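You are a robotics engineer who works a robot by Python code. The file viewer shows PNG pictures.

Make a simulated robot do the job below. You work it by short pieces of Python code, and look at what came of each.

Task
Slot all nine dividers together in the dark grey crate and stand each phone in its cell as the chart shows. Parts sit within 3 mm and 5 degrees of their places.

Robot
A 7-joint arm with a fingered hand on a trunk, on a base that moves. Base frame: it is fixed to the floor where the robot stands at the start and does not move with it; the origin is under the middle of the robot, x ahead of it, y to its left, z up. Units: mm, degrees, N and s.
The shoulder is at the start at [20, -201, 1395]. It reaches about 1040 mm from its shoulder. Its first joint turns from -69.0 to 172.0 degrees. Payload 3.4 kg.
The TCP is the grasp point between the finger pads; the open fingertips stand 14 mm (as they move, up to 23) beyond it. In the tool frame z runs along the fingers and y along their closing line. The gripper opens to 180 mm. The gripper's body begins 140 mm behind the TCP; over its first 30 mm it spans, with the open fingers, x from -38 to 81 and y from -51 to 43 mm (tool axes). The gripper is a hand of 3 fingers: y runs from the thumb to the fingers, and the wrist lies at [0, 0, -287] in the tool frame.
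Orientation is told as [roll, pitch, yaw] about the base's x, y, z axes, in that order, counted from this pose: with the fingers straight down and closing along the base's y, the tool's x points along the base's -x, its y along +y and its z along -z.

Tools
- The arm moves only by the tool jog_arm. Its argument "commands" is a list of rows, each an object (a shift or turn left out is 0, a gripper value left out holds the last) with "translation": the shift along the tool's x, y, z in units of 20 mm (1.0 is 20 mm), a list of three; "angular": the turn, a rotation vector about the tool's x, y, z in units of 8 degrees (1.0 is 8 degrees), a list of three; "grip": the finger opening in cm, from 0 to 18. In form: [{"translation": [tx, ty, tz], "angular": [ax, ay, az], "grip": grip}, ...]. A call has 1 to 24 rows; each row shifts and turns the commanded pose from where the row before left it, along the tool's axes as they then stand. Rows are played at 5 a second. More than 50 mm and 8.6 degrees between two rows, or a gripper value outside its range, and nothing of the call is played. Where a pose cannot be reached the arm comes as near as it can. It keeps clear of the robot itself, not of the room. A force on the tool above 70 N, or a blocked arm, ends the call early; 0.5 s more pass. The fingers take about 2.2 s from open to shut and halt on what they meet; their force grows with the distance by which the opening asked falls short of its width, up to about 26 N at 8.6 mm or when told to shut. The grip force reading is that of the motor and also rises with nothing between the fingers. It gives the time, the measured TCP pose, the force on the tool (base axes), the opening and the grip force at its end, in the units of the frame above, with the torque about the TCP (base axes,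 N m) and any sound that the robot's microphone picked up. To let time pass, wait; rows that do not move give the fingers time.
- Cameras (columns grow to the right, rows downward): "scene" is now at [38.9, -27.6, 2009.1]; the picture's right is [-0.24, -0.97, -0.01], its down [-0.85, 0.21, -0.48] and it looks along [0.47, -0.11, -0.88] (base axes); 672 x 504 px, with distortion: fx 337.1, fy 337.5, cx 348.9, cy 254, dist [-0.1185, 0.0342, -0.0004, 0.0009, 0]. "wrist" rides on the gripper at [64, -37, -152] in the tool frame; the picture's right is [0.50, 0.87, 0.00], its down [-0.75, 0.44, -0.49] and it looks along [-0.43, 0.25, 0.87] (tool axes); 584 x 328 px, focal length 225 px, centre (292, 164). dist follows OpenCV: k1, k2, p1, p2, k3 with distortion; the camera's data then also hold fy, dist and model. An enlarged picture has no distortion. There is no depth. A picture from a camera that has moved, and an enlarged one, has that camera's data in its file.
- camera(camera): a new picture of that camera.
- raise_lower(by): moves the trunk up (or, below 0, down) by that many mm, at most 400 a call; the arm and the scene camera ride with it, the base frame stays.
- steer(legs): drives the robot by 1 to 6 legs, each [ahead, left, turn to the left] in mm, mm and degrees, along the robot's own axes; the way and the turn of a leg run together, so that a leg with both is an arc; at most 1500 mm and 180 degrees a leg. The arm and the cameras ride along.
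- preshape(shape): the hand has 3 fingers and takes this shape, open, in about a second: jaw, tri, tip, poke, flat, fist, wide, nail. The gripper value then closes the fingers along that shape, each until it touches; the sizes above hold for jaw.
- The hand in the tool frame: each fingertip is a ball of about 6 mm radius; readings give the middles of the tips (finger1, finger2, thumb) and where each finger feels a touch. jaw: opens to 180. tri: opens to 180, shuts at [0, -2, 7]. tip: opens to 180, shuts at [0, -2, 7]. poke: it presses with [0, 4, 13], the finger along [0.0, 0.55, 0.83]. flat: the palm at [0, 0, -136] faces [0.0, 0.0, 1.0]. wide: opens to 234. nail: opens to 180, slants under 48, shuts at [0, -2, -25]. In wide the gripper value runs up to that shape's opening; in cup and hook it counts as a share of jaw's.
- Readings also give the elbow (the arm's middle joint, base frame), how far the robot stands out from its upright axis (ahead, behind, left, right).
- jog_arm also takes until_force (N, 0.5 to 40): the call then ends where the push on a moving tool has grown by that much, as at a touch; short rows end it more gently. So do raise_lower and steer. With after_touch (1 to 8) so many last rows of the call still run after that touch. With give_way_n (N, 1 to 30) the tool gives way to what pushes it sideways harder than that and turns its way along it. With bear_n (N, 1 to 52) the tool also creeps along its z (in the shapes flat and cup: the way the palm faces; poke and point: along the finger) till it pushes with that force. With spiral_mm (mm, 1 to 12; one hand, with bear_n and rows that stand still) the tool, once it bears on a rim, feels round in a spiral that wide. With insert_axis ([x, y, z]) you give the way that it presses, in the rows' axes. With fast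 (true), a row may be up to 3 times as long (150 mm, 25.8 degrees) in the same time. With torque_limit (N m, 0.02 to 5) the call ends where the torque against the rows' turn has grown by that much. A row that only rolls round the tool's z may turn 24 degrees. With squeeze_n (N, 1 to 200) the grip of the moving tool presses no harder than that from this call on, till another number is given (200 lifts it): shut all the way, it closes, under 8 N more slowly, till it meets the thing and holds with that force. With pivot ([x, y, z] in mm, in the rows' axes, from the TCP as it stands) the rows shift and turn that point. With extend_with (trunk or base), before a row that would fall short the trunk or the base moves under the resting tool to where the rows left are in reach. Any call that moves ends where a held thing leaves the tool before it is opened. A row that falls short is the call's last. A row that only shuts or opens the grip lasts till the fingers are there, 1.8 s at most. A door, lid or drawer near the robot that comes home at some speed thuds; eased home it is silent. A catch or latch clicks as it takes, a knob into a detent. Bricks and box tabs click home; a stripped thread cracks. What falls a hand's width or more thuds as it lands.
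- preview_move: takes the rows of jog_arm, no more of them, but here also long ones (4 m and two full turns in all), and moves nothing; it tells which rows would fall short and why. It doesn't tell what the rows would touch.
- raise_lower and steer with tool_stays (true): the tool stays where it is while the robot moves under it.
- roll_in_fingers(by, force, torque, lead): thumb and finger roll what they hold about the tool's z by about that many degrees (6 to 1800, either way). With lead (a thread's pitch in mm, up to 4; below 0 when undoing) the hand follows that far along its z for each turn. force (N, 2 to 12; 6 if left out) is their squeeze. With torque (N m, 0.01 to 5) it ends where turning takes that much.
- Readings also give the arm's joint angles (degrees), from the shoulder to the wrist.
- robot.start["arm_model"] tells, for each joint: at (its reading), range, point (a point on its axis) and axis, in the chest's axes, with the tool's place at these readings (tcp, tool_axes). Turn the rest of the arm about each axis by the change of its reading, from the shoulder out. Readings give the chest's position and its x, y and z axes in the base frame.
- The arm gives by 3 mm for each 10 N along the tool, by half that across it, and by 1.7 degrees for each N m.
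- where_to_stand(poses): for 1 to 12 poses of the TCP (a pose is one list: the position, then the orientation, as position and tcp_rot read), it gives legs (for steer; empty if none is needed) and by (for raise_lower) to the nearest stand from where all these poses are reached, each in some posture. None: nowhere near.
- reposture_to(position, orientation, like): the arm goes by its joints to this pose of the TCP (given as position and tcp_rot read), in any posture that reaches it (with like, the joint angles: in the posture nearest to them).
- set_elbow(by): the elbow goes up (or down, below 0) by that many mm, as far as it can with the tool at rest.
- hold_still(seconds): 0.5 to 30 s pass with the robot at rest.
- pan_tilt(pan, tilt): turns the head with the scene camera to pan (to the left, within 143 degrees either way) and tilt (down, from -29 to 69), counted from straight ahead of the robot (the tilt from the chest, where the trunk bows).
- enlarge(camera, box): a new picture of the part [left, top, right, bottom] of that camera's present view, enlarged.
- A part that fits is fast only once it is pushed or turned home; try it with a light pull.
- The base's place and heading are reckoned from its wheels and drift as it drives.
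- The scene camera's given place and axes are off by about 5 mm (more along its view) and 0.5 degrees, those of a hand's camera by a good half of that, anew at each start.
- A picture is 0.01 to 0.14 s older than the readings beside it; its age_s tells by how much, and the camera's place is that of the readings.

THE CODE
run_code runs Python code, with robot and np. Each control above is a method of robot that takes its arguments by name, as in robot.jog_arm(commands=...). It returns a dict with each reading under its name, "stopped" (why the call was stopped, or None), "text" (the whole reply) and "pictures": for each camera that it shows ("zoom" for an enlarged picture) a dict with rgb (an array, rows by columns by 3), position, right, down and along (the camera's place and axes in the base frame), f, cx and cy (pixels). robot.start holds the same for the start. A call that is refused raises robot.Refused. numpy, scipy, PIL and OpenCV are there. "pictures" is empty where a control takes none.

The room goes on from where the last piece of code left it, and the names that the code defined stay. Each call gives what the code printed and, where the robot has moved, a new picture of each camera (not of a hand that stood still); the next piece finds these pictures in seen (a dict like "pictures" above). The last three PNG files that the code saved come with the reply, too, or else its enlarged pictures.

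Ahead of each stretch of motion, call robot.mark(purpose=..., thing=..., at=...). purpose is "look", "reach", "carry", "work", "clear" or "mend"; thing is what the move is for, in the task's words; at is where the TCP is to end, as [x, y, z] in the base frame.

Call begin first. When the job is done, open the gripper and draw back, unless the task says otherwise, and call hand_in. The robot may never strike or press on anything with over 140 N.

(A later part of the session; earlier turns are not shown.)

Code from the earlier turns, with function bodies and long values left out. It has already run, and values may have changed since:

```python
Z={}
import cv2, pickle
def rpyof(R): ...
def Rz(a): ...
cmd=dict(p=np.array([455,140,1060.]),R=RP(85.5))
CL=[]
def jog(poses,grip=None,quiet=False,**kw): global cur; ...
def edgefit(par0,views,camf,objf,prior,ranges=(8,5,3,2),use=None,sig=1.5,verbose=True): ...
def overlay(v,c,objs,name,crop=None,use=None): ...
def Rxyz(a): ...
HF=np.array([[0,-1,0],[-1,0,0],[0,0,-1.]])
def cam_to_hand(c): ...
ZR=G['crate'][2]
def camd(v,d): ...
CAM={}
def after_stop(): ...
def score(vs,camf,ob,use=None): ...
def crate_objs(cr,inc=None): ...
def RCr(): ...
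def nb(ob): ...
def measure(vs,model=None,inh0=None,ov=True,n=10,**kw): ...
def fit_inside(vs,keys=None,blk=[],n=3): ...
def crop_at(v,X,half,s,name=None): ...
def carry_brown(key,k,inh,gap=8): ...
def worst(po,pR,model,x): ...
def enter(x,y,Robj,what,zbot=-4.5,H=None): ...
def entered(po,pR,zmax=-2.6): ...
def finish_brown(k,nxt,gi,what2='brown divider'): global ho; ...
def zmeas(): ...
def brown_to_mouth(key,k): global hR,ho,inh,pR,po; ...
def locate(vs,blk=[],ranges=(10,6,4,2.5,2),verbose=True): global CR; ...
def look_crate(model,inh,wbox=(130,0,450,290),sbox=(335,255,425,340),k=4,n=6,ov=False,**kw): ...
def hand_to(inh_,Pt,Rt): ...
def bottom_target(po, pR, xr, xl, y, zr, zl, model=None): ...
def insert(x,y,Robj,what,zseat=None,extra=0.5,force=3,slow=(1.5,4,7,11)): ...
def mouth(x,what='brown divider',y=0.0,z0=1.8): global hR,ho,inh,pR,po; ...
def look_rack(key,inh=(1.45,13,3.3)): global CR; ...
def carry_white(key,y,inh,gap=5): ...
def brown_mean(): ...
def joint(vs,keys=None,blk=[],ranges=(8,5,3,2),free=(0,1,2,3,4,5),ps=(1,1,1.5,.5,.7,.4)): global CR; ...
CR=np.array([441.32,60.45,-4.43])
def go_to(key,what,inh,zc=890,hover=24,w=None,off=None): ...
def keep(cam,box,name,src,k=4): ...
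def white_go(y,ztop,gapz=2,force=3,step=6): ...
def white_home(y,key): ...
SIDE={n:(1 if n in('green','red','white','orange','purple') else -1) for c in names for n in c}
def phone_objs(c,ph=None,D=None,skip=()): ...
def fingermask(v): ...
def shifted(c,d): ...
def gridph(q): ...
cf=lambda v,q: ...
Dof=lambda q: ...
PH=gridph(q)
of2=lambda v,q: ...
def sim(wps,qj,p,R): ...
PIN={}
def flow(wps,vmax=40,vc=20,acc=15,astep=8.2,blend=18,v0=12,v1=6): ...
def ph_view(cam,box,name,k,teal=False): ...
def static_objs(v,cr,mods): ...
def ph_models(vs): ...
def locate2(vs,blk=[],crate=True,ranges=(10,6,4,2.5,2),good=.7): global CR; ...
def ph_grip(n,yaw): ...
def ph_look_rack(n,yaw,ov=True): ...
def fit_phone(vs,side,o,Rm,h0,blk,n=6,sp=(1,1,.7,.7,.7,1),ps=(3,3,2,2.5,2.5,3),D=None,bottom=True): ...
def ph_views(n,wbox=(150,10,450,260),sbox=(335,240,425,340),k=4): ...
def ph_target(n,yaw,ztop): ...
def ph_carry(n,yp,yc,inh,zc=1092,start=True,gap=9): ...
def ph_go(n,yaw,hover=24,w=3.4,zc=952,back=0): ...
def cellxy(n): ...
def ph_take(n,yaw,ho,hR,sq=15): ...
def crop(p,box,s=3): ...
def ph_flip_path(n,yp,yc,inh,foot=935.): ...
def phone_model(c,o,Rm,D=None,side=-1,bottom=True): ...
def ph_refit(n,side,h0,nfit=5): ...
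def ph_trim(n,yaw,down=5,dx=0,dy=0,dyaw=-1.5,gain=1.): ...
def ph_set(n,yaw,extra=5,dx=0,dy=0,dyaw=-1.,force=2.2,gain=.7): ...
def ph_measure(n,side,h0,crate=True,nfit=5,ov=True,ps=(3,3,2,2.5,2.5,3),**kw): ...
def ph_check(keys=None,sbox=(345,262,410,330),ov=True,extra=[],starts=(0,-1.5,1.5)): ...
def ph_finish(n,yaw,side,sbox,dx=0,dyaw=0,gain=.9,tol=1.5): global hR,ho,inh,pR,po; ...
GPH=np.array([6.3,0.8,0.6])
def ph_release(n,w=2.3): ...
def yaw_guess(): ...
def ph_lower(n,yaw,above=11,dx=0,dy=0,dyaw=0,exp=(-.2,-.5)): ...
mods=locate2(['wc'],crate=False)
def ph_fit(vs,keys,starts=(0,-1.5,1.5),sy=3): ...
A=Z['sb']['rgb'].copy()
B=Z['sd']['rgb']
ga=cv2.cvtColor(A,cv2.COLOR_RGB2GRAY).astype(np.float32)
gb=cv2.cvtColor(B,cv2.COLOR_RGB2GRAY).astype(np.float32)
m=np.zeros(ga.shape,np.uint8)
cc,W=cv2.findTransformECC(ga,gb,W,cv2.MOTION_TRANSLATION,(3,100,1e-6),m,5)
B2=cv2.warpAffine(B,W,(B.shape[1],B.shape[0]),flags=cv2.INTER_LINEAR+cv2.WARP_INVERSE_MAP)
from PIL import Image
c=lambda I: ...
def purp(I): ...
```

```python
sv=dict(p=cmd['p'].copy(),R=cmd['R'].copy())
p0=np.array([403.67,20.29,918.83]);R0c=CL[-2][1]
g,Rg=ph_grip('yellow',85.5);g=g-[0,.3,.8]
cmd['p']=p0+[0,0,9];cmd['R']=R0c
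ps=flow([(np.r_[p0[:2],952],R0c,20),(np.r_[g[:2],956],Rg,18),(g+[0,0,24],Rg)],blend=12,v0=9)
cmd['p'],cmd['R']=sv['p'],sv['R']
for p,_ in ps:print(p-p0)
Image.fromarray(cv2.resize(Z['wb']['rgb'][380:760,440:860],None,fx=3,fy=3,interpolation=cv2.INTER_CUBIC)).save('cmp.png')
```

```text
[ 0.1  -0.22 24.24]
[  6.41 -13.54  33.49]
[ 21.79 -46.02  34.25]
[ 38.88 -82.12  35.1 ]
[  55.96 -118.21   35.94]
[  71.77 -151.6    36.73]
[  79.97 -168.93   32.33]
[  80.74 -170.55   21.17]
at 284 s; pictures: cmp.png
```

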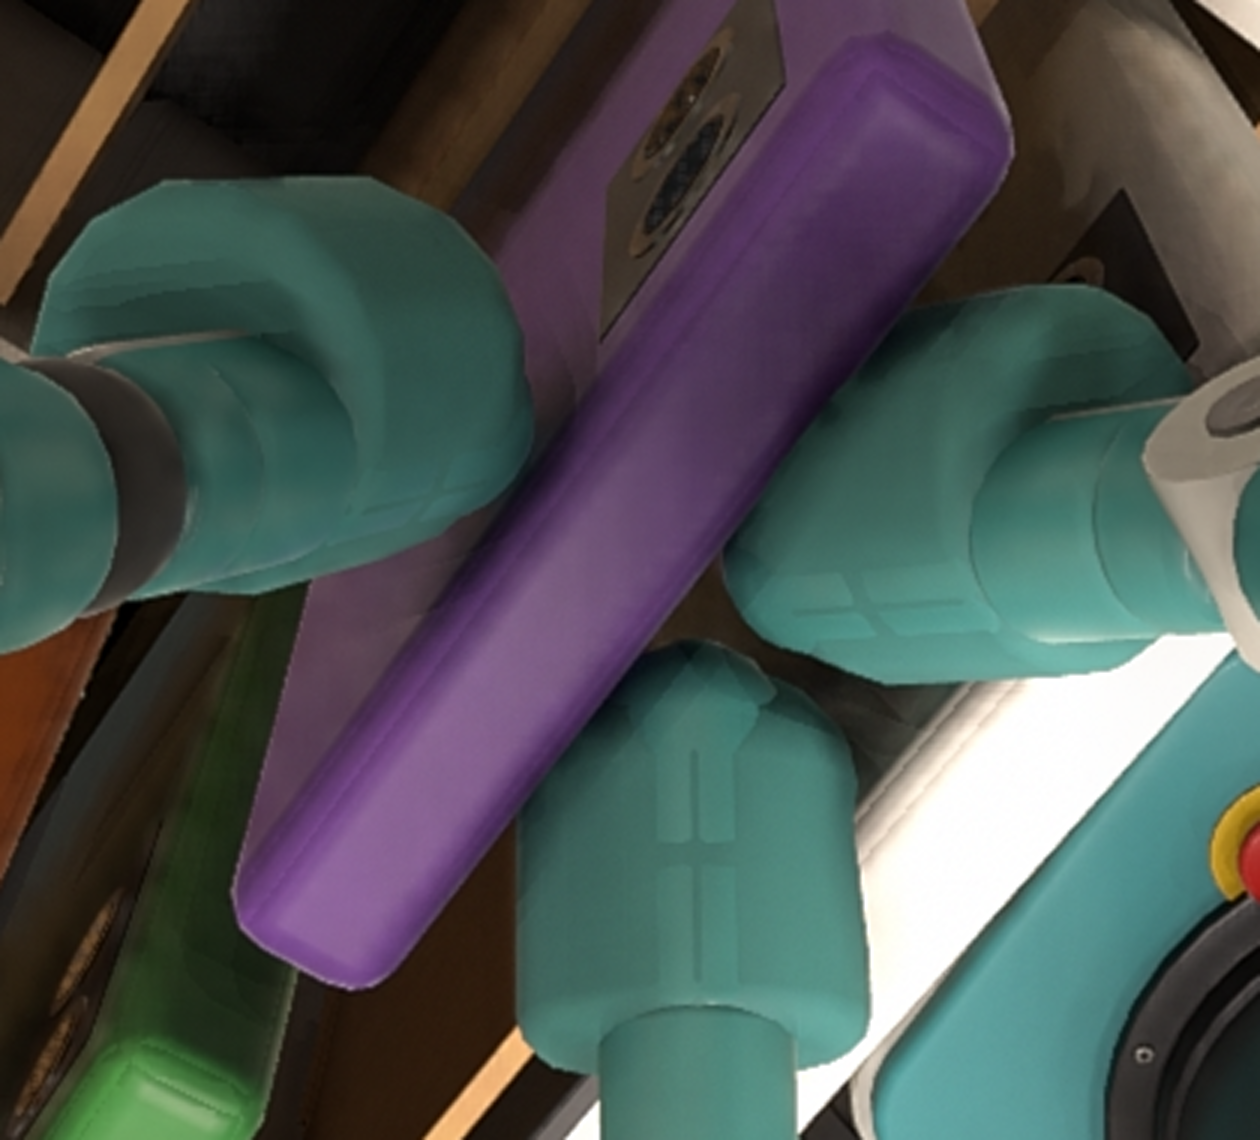

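```python
print(GPH,SIDE)
PIN['purple']=np.array([-24.85,-40.8,93.3,0,0,0.13]);PIN['blue'][0]=27.5;PIN['black'][0]=53.0;PIN['white'][0]=-54.45
def pin_world(n):
    p=PIN[n];return np.r_[np.r_[CR[:2],ZR]+RCr()@p[:3],0,0,CR[2]+p[5]]
PH['purple']=pin_world('purple');g,Rg=ph_grip('purple',85.5);PH.pop('purple')
g=g+(Rg@HF)@[-.9,0,0]
print(g,rpyof(Rg))
p0=cmd['p'].copy()
ps=flow([(np.r_[p0[:2],954],cmd['R'],16),(np.r_[g[:2],954],Rg,14),(g+[0,0,21],Rg)],blend=10,v0=8)
for p,_ in ps:print(p)
robot.mark(purpose='mend',thing='purple phone',at=g.round(1).tolist())
r=jog(ps,grip=2.35)
ph_view('wrist',(150,10,450,260),'wa',4,teal=True);ph_view('scene',(345,255,435,345),'sb',2)
mods=locate2(['wa','sb'])
ho,hR=cam_to_hand(CAM['wa']);print('hand-cmd',ho-cmd['p'])
x=ph_fit(['wa'],['purple'],sy=3)
overlay('wa',CAM['wa'],static_objs('wa',CR,mods),'ov0')
```

```text
[6.3 0.8 0.6] {'purple': 1, 'teal': -1, 'white': 1, 'yellow': -1, 'pink': -1, 'blue': -1, 'orange': 1, 'black': -1, 'red': 1, 'green': 1}
[405.67  21.25 919.02] [ 0.    0.   85.61]
[ 483.32 -147.89  951.38]
[ 474.83 -129.39  954.  ]
[459.83 -96.72 954.  ]
[443.58 -61.33 954.  ]
[427.34 -25.94 954.  ]
[413.17   4.91 954.  ]
[406.56  19.3  950.86]
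[405.67  21.25 940.02]
{'time_s': 285.7, 'position': [406.5, 22.6, 940.1], 'tcp_rot': [0.0, -0.2, 85.5], 'contact_force': [0.4, 0.4, 0.0], 'wrist_torque': [-0.06, -0.02, 0.0], 'width': 24.0, 'finger_force': 0.1, 'fingertips': [[15.4, 9.4, 7.4], [-15.9, 9.4, 7.6], [0.0, -17.7, 7.8]], 'stopped': None}
  >> ["joints allow a turn about the tool's z of: [120.0, -220.0]"]
  cmd [405.67  21.25 940.02] [ 0.    0.   85.61]  camTCP [407.15  22.56 940.97] [-0.07 -0.1  85.5 ]
crate [442.09  59.12  -4.5 ] moved [ 1.19 -1.09  0.02] fit [(0.71, 1889), (0.63, 3320)] cam shifts [[0.69, -0.87, -0.15, 0.13, 0.08, -0.08], [0.73, -1.08, -0.98, -0.02, -0.03, 0.0]]
hand-cmd [2.03 0.85 1.  ]
purple off centre [1.98 1.19] yaw 0.36 [(36, 2.0), (36, 2.0), (36, 2.0)]
at 286 s; pictures: scene, wrist, wa.png, sb.png, ov0.png
```

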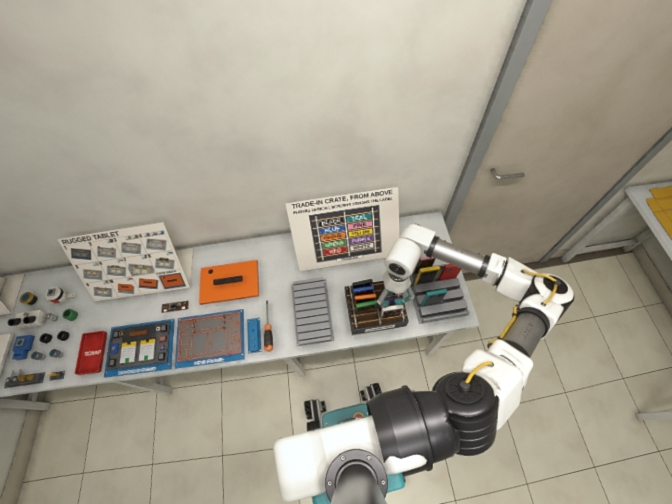

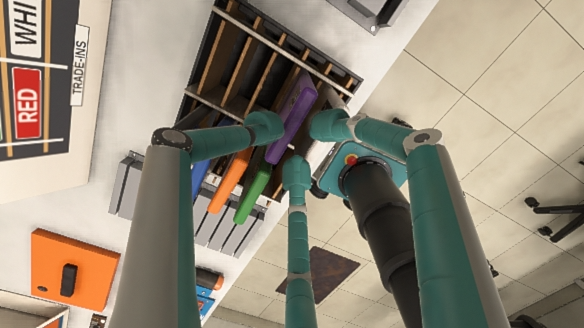

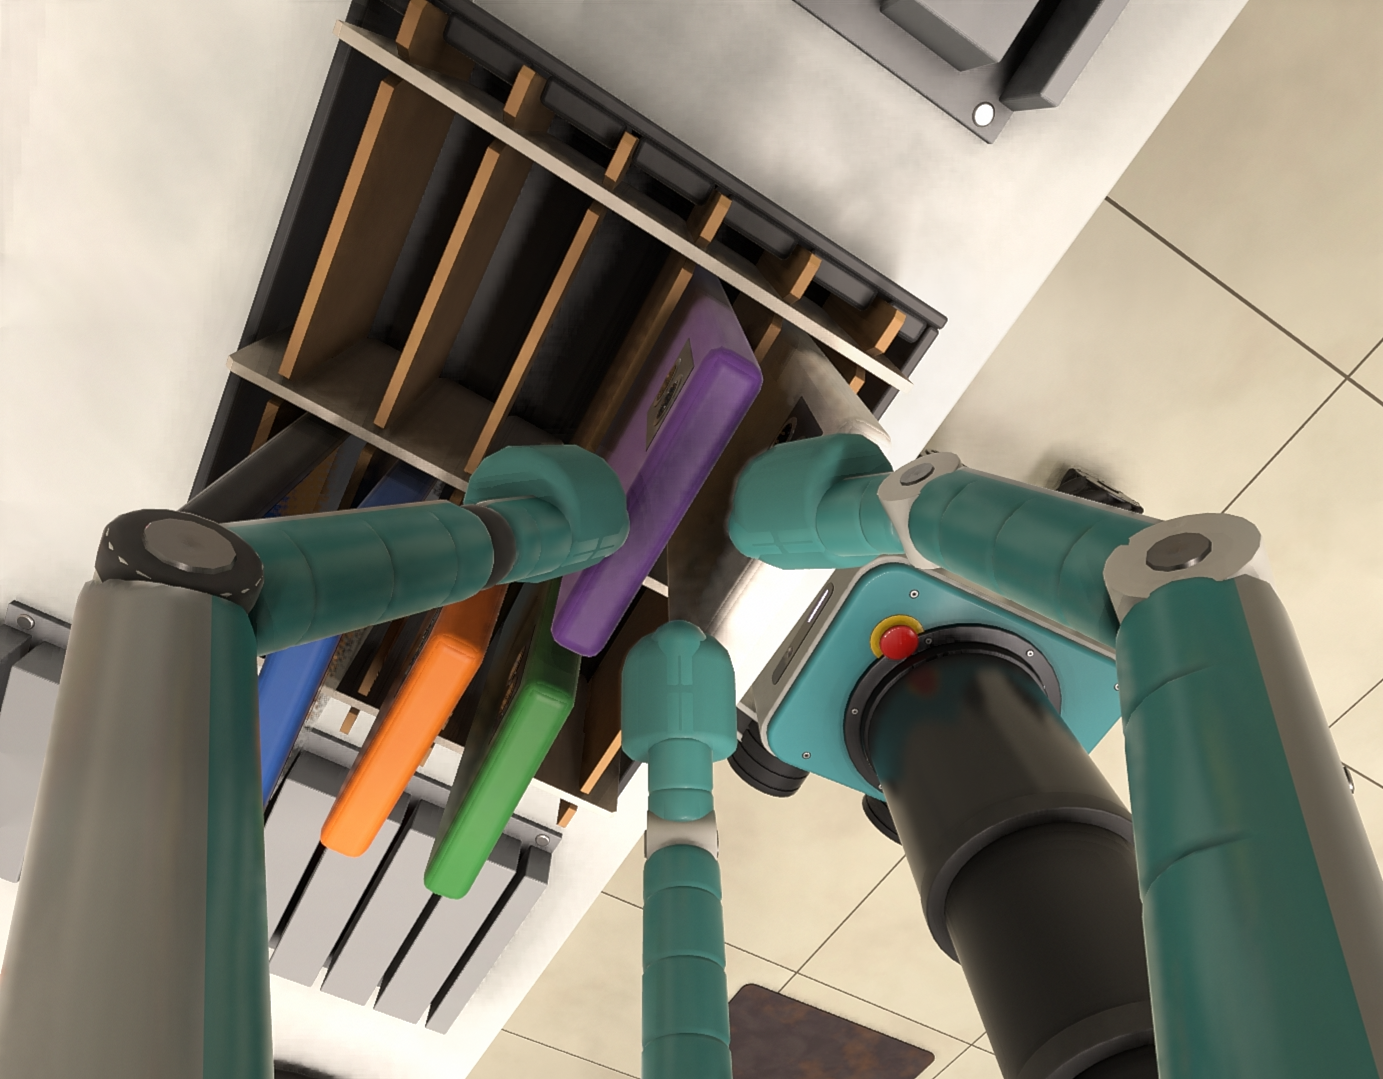

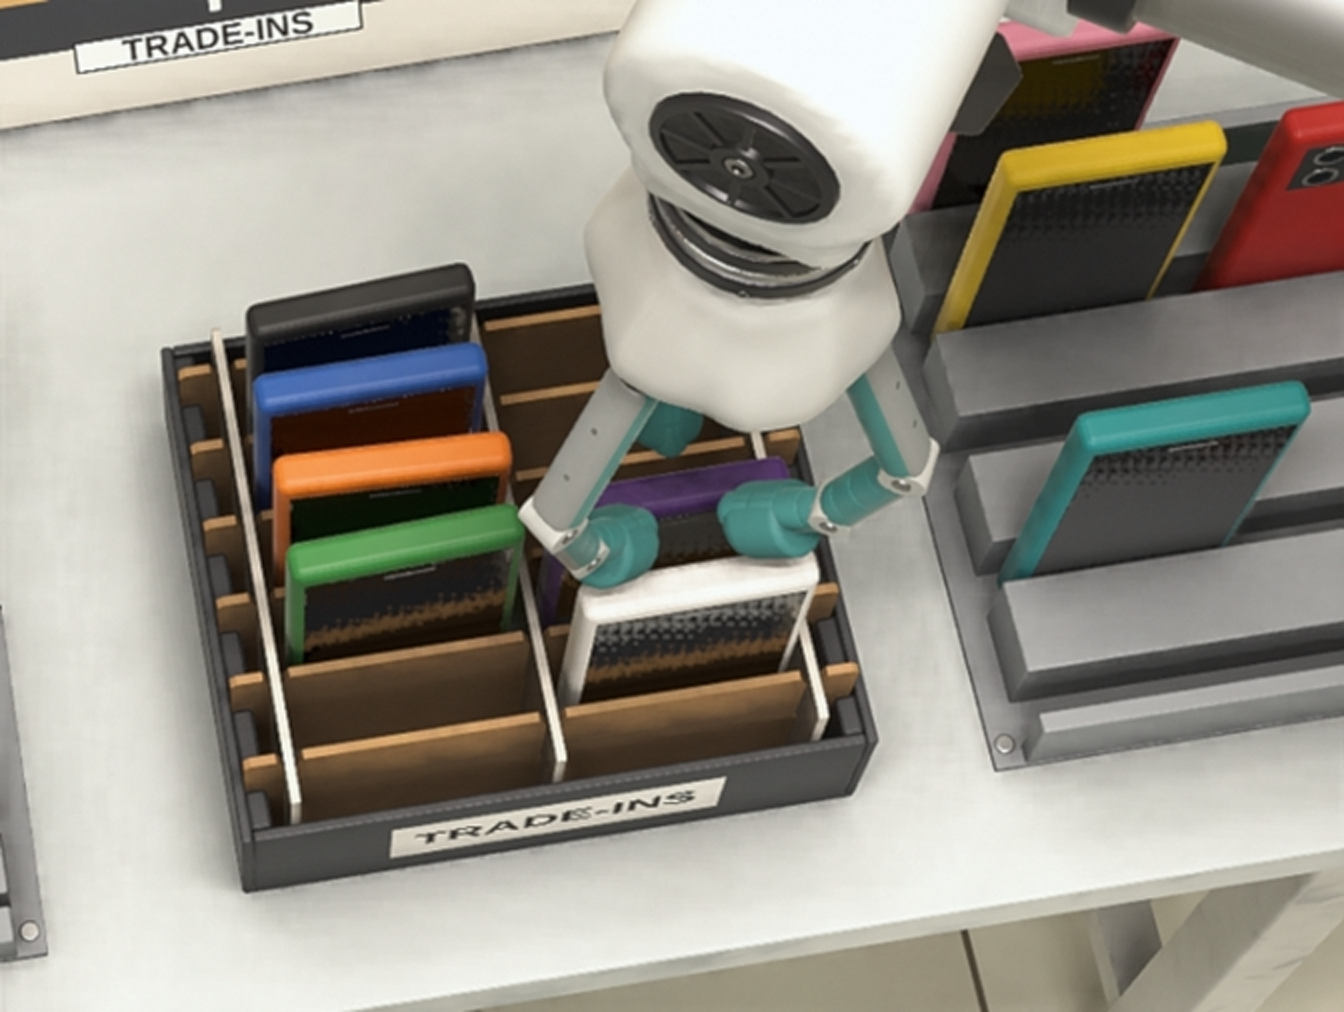

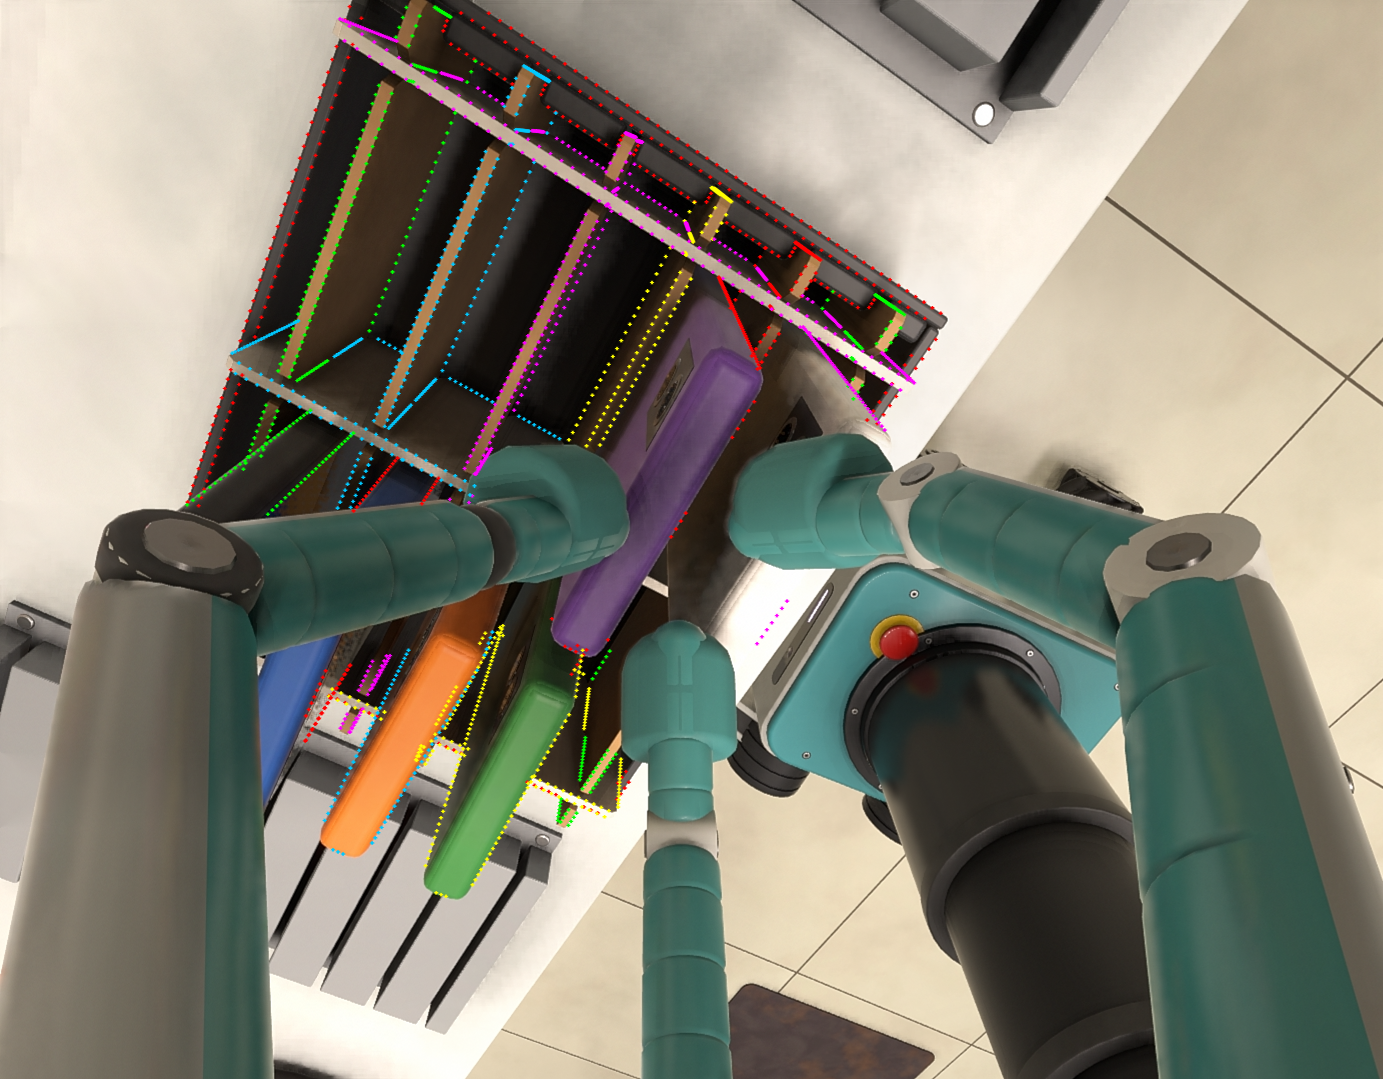

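```python
PIN['purple']=np.array([-24.9,-40.8,93.3,0,0,0.3])
w=pin_world('purple');Rh=Rz(w[5]);g=w[:3]-Rh@[4.3,.6,1.0]
p=cmd['p']+(g-ho);Rt=cmd['R'];d=cmd['p'][2]-p[2];print(p-cmd['p'])
robot.mark(purpose='mend',thing='purple phone',at=p.round(1).tolist())
r=jog([(p+[0,0,d*k],Rt) for k in(.8,.55,.3,.1,0)],until_force=2.5)
if r['stopped']: after_stop()
else:
    r=jog([(p,Rt)]*2,grip=0.0,squeeze_n=15)
    pold=PIN.pop('purple')
    inh,po,pR,ho,hR=ph_measure('purple',-1,[6,.6,1,0,0,yaw_guess()],sbox=(345,255,435,345),ps=(3,3,.8,2.5,2.5,3))
```

```text
[  2.04  -1.98 -22.4 ]
{'time_s': 287.2, 'position': [407.1, 17.6, 915.6], 'tcp_rot': [0.0, -0.2, 85.5], 'contact_force': [0.3, -0.3, 0.4], 'wrist_torque': [0.0, 0.02, 0.0], 'width': 24.0, 'finger_force': 0.1, 'fingertips': [[15.4, 9.4, 7.4], [-15.9, 9.4, 7.6], [0.0, -17.7, 7.8]], 'stopped': None}
  >> ["joints allow a turn about the tool's z of: [120.0, -220.0]"]
  cmd [407.71  19.27 917.61] [ 0.    0.   85.61]  camTCP [406.6   19.15 917.26] [ 0.08 -0.1  85.55]
{'time_s': 288.5, 'position': [407.0, 17.5, 915.5], 'tcp_rot': [0.0, -0.2, 85.5], 'contact_force': [0.3, 0.5, 0.4], 'wrist_torque': [-0.01, -0.04, 0.04], 'width': 15.0, 'finger_force': 7.4, 'fingertips': [[13.1, 8.0, 6.4], [-6.6, 4.9, 8.2], [-0.4, -18.1, 7.4]], 'stopped': None}
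  >> ['mean force: [-0.04, 0.15, 0.08]', 'touch: [-, [-7.0, 0.4, 7.9], [-0.3, -12.9, 7.7]]', "joints allow a turn about the tool's z of: [120.0, -220.0]"]
  cmd [407.71  19.27 917.61] [ 0.    0.   85.61]  camTCP [406.49  19.13 917.15] [ 0.08 -0.09 85.54]
crate [441.99  59.1   -4.48] moved [-0.11 -0.02  0.01] fit [(0.7, 1801), (0.6, 3202)] cam shifts [[1.45, -1.5, -0.35, 0.21, -0.04, -0.08], [0.83, -0.95, -1.1, -0.02, -0.02, 0.01]]
     64 [(0.9, 78), (0.48, 92)] [ 5.74  2.43  1.42 -0.08  0.13 -0.07]
     63 [(0.9, 78), (0.48, 92)] [ 5.73  2.45  1.39 -0.08  0.13 -0.08]
     63 [(0.89, 78), (0.49, 92)] [ 5.74  2.43  1.42 -0.08  0.13 -0.07]
     sd [0.13 0.15 0.45 0.21 0.27 0.13]
hand-cmd [ 0.42 -1.03 -0.61] top in crate [-24.81 -40.96  92.12] [ 0.23  0.19 -0.11] bottom [-25.31 -40.37 -57.98] cell [-26.9 -42. ]
at 288 s; pictures: scene, wrist, sb.png, ov0.png, ov1.png
```

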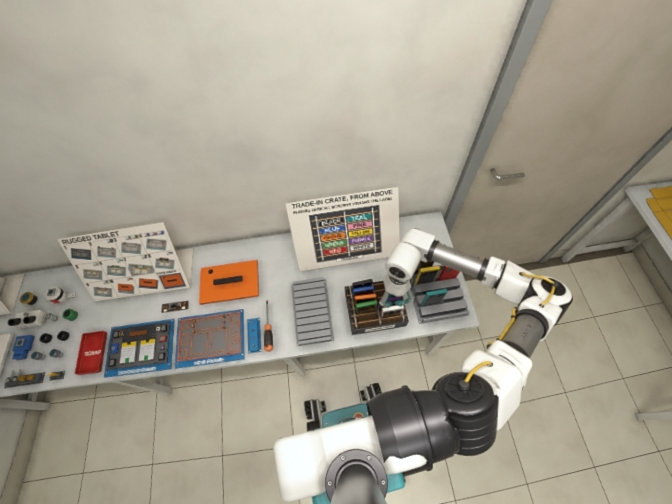

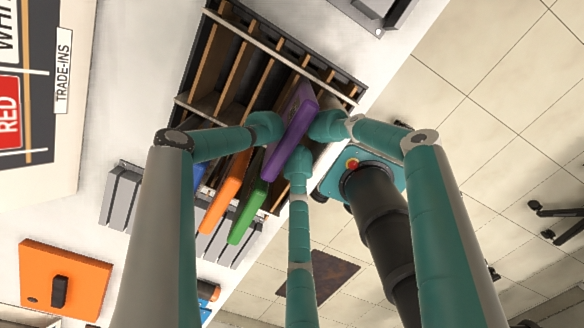

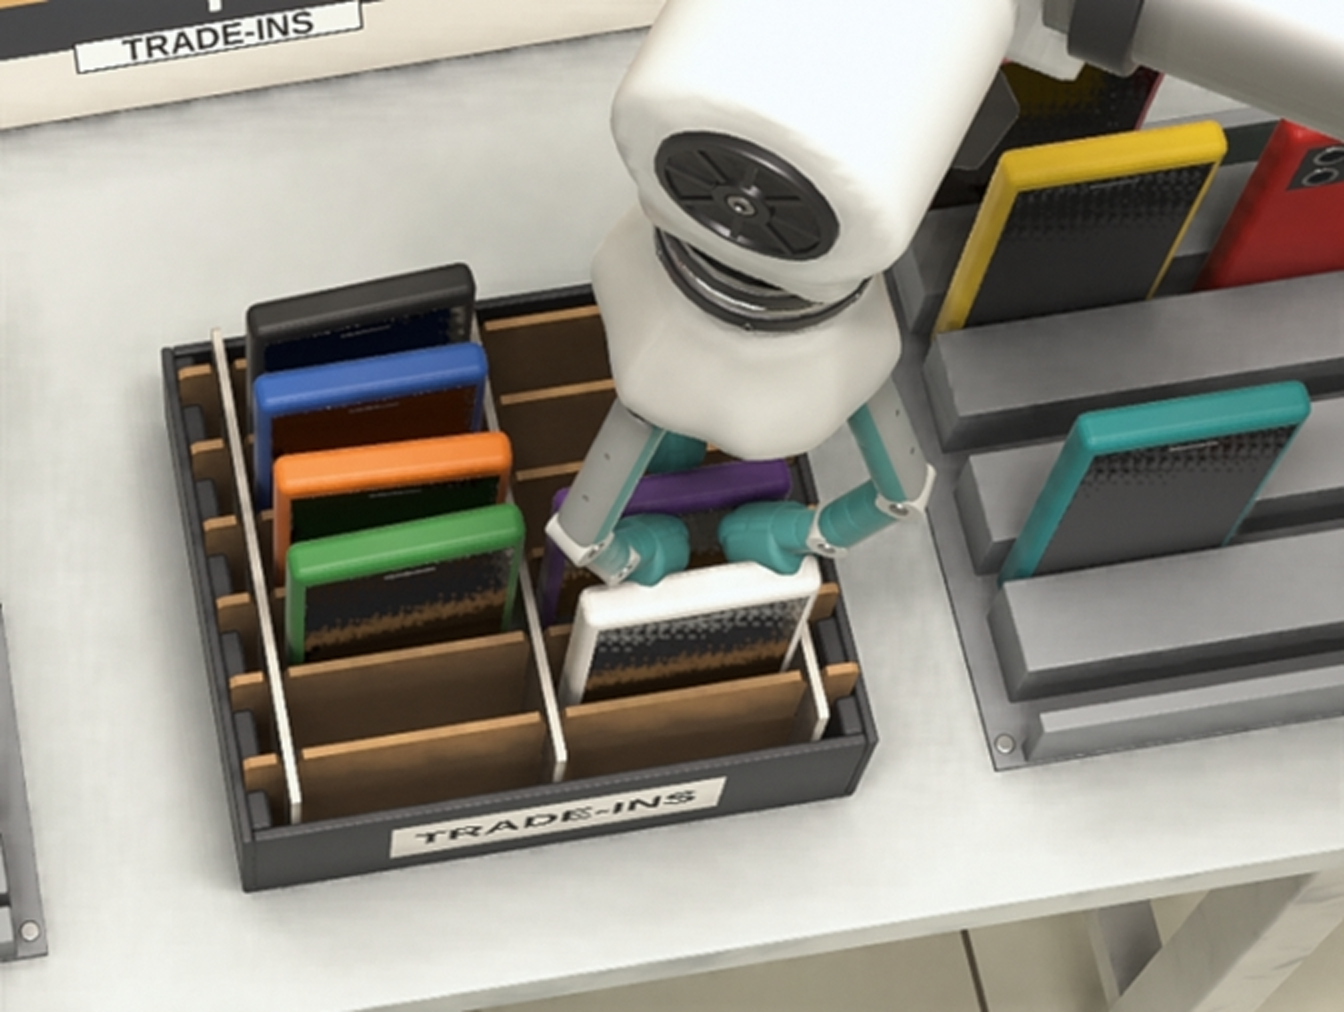

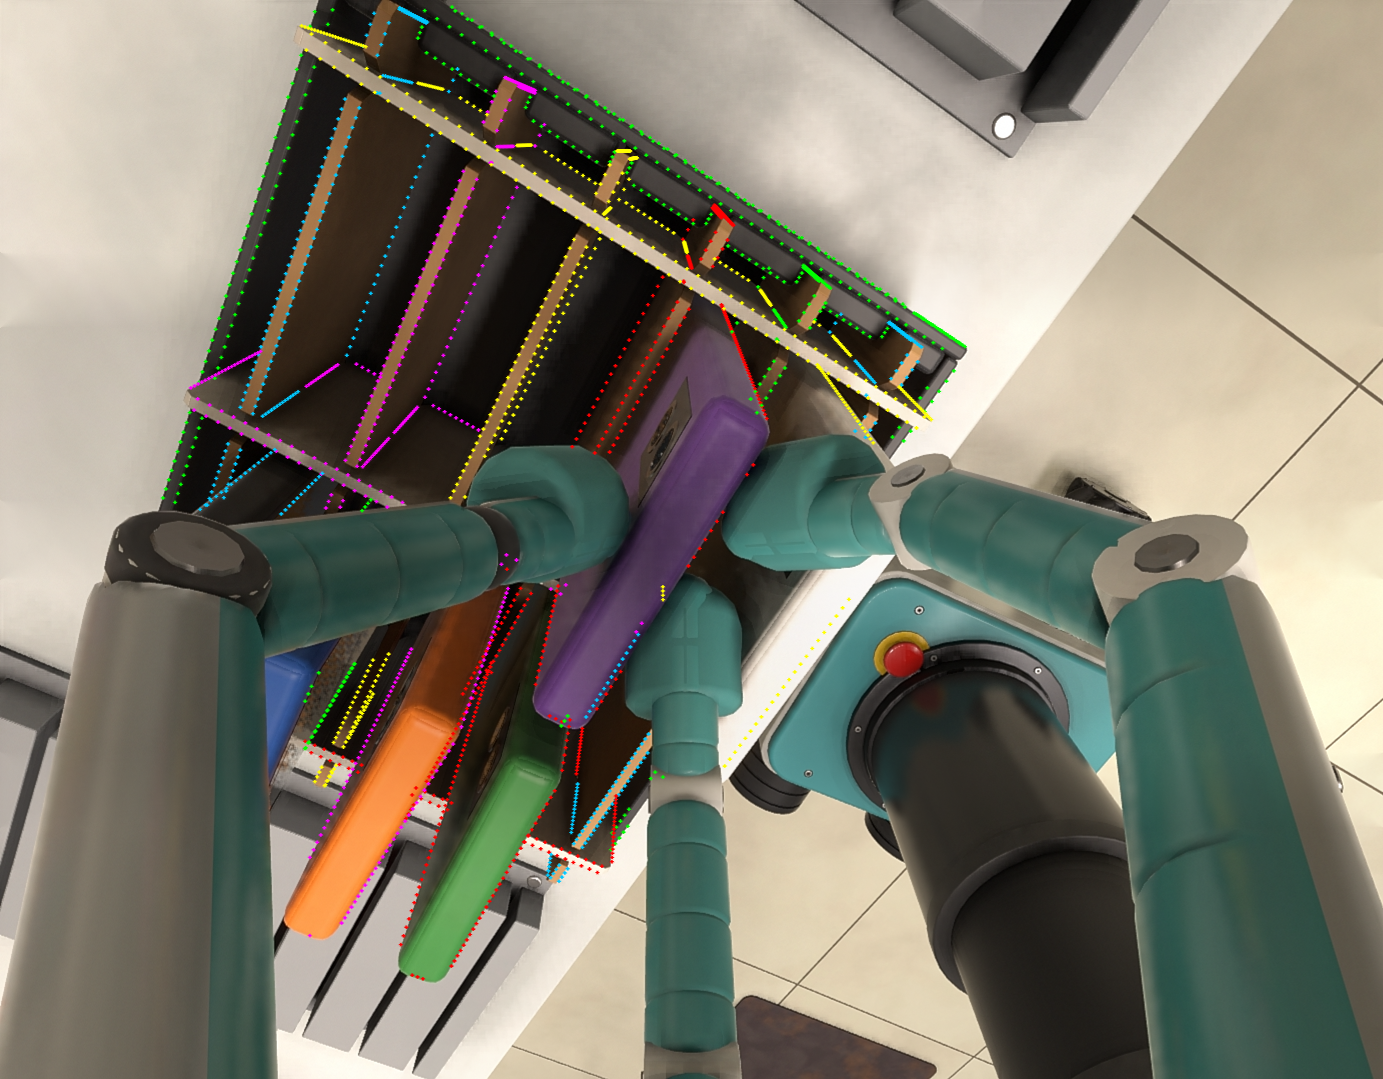

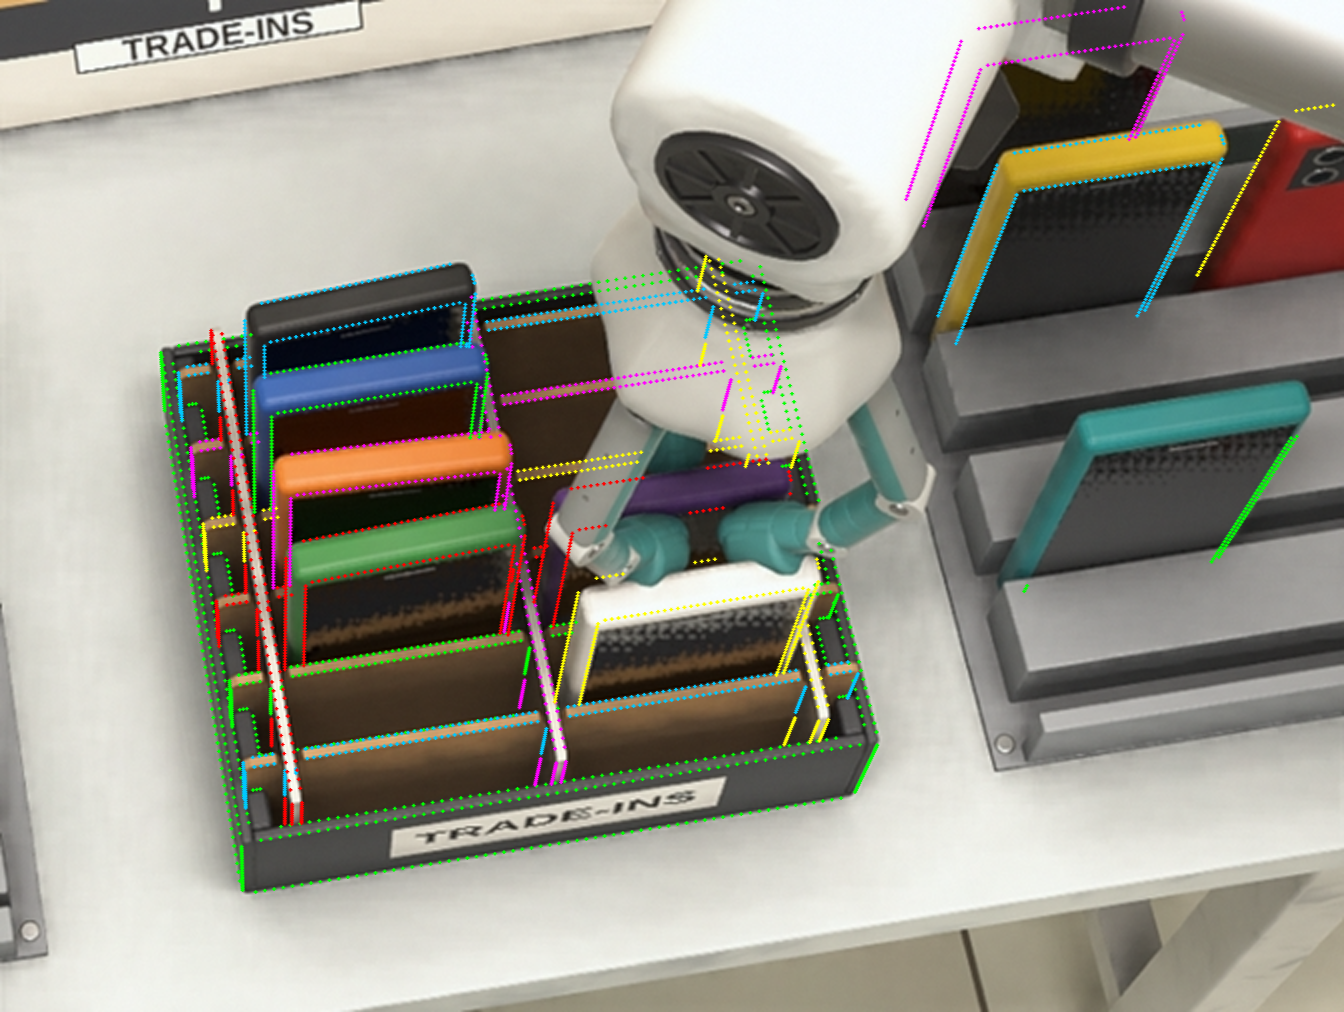

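```python
r=jog([(cmd['p'],cmd['R'])]*3,grip=0.0,squeeze_n=15)
inh,po,pR,ho,hR=ph_measure('purple',-1,inh,sbox=(345,255,435,345),ps=(3,3,.8,2.5,2.5,3),nfit=3)
```

```text
{'time_s': 289.3, 'position': [407.0, 18.5, 915.8], 'tcp_rot': [0.0, -0.2, 85.5], 'contact_force': [0.0, -0.1, -1.0], 'wrist_torque': [0.01, 0.02, 0.0], 'width': 14.7, 'finger_force': 15.0, 'fingertips': [[6.7, 4.0, 4.6], [-0.2, 4.8, 5.9], [0.2, -15.4, 6.4]], 'stopped': None}
  >> ['mean force: [0.0, 0.19, 0.13]', 'touch: [-, [0.0, 2.6, 6.0], [0.0, -12.0, 6.0]]', "joints allow a turn about the tool's z of: [120.0, -220.0]"]
  cmd [407.71  19.27 917.61] [ 0.    0.   85.61]  camTCP [406.5   17.43 916.26] [ 0.04 -0.21 85.56]
crate [441.98  59.13  -4.49] moved [-0.    0.03 -0.  ] fit [(0.69, 1825), (0.62, 3206)] cam shifts [[1.6, 0.19, -0.19, 0.09, 0.02, -0.11], [0.8, -1.11, -0.88, -0.02, -0.02, 0.01]]
     65 [(0.9, 72), (0.57, 81)] [ 4.36  1.34  1.56 -0.6   0.73  7.83]
     19 [(0.61, 100), (0.14, 77)] [5.41 1.71 0.62 3.79 5.1  5.33]
     3 [(0.54, 84), (0.09, 81)] [ 6.03  3.75  1.53 -0.16  1.3  -0.23]
     sd [0.13 0.18 0.6  0.17 0.09 0.11]
hand-cmd [ 0.45 -1.34 -1.43] top in crate [-26.13 -42.4   91.43] [-0.3   0.76  7.77] bottom [-28.01 -43.44 -58.65] cell [-26.9 -42. ]
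at 289 s; pictures: scene, wrist, sb.png, ov0.png, ov1.png
```

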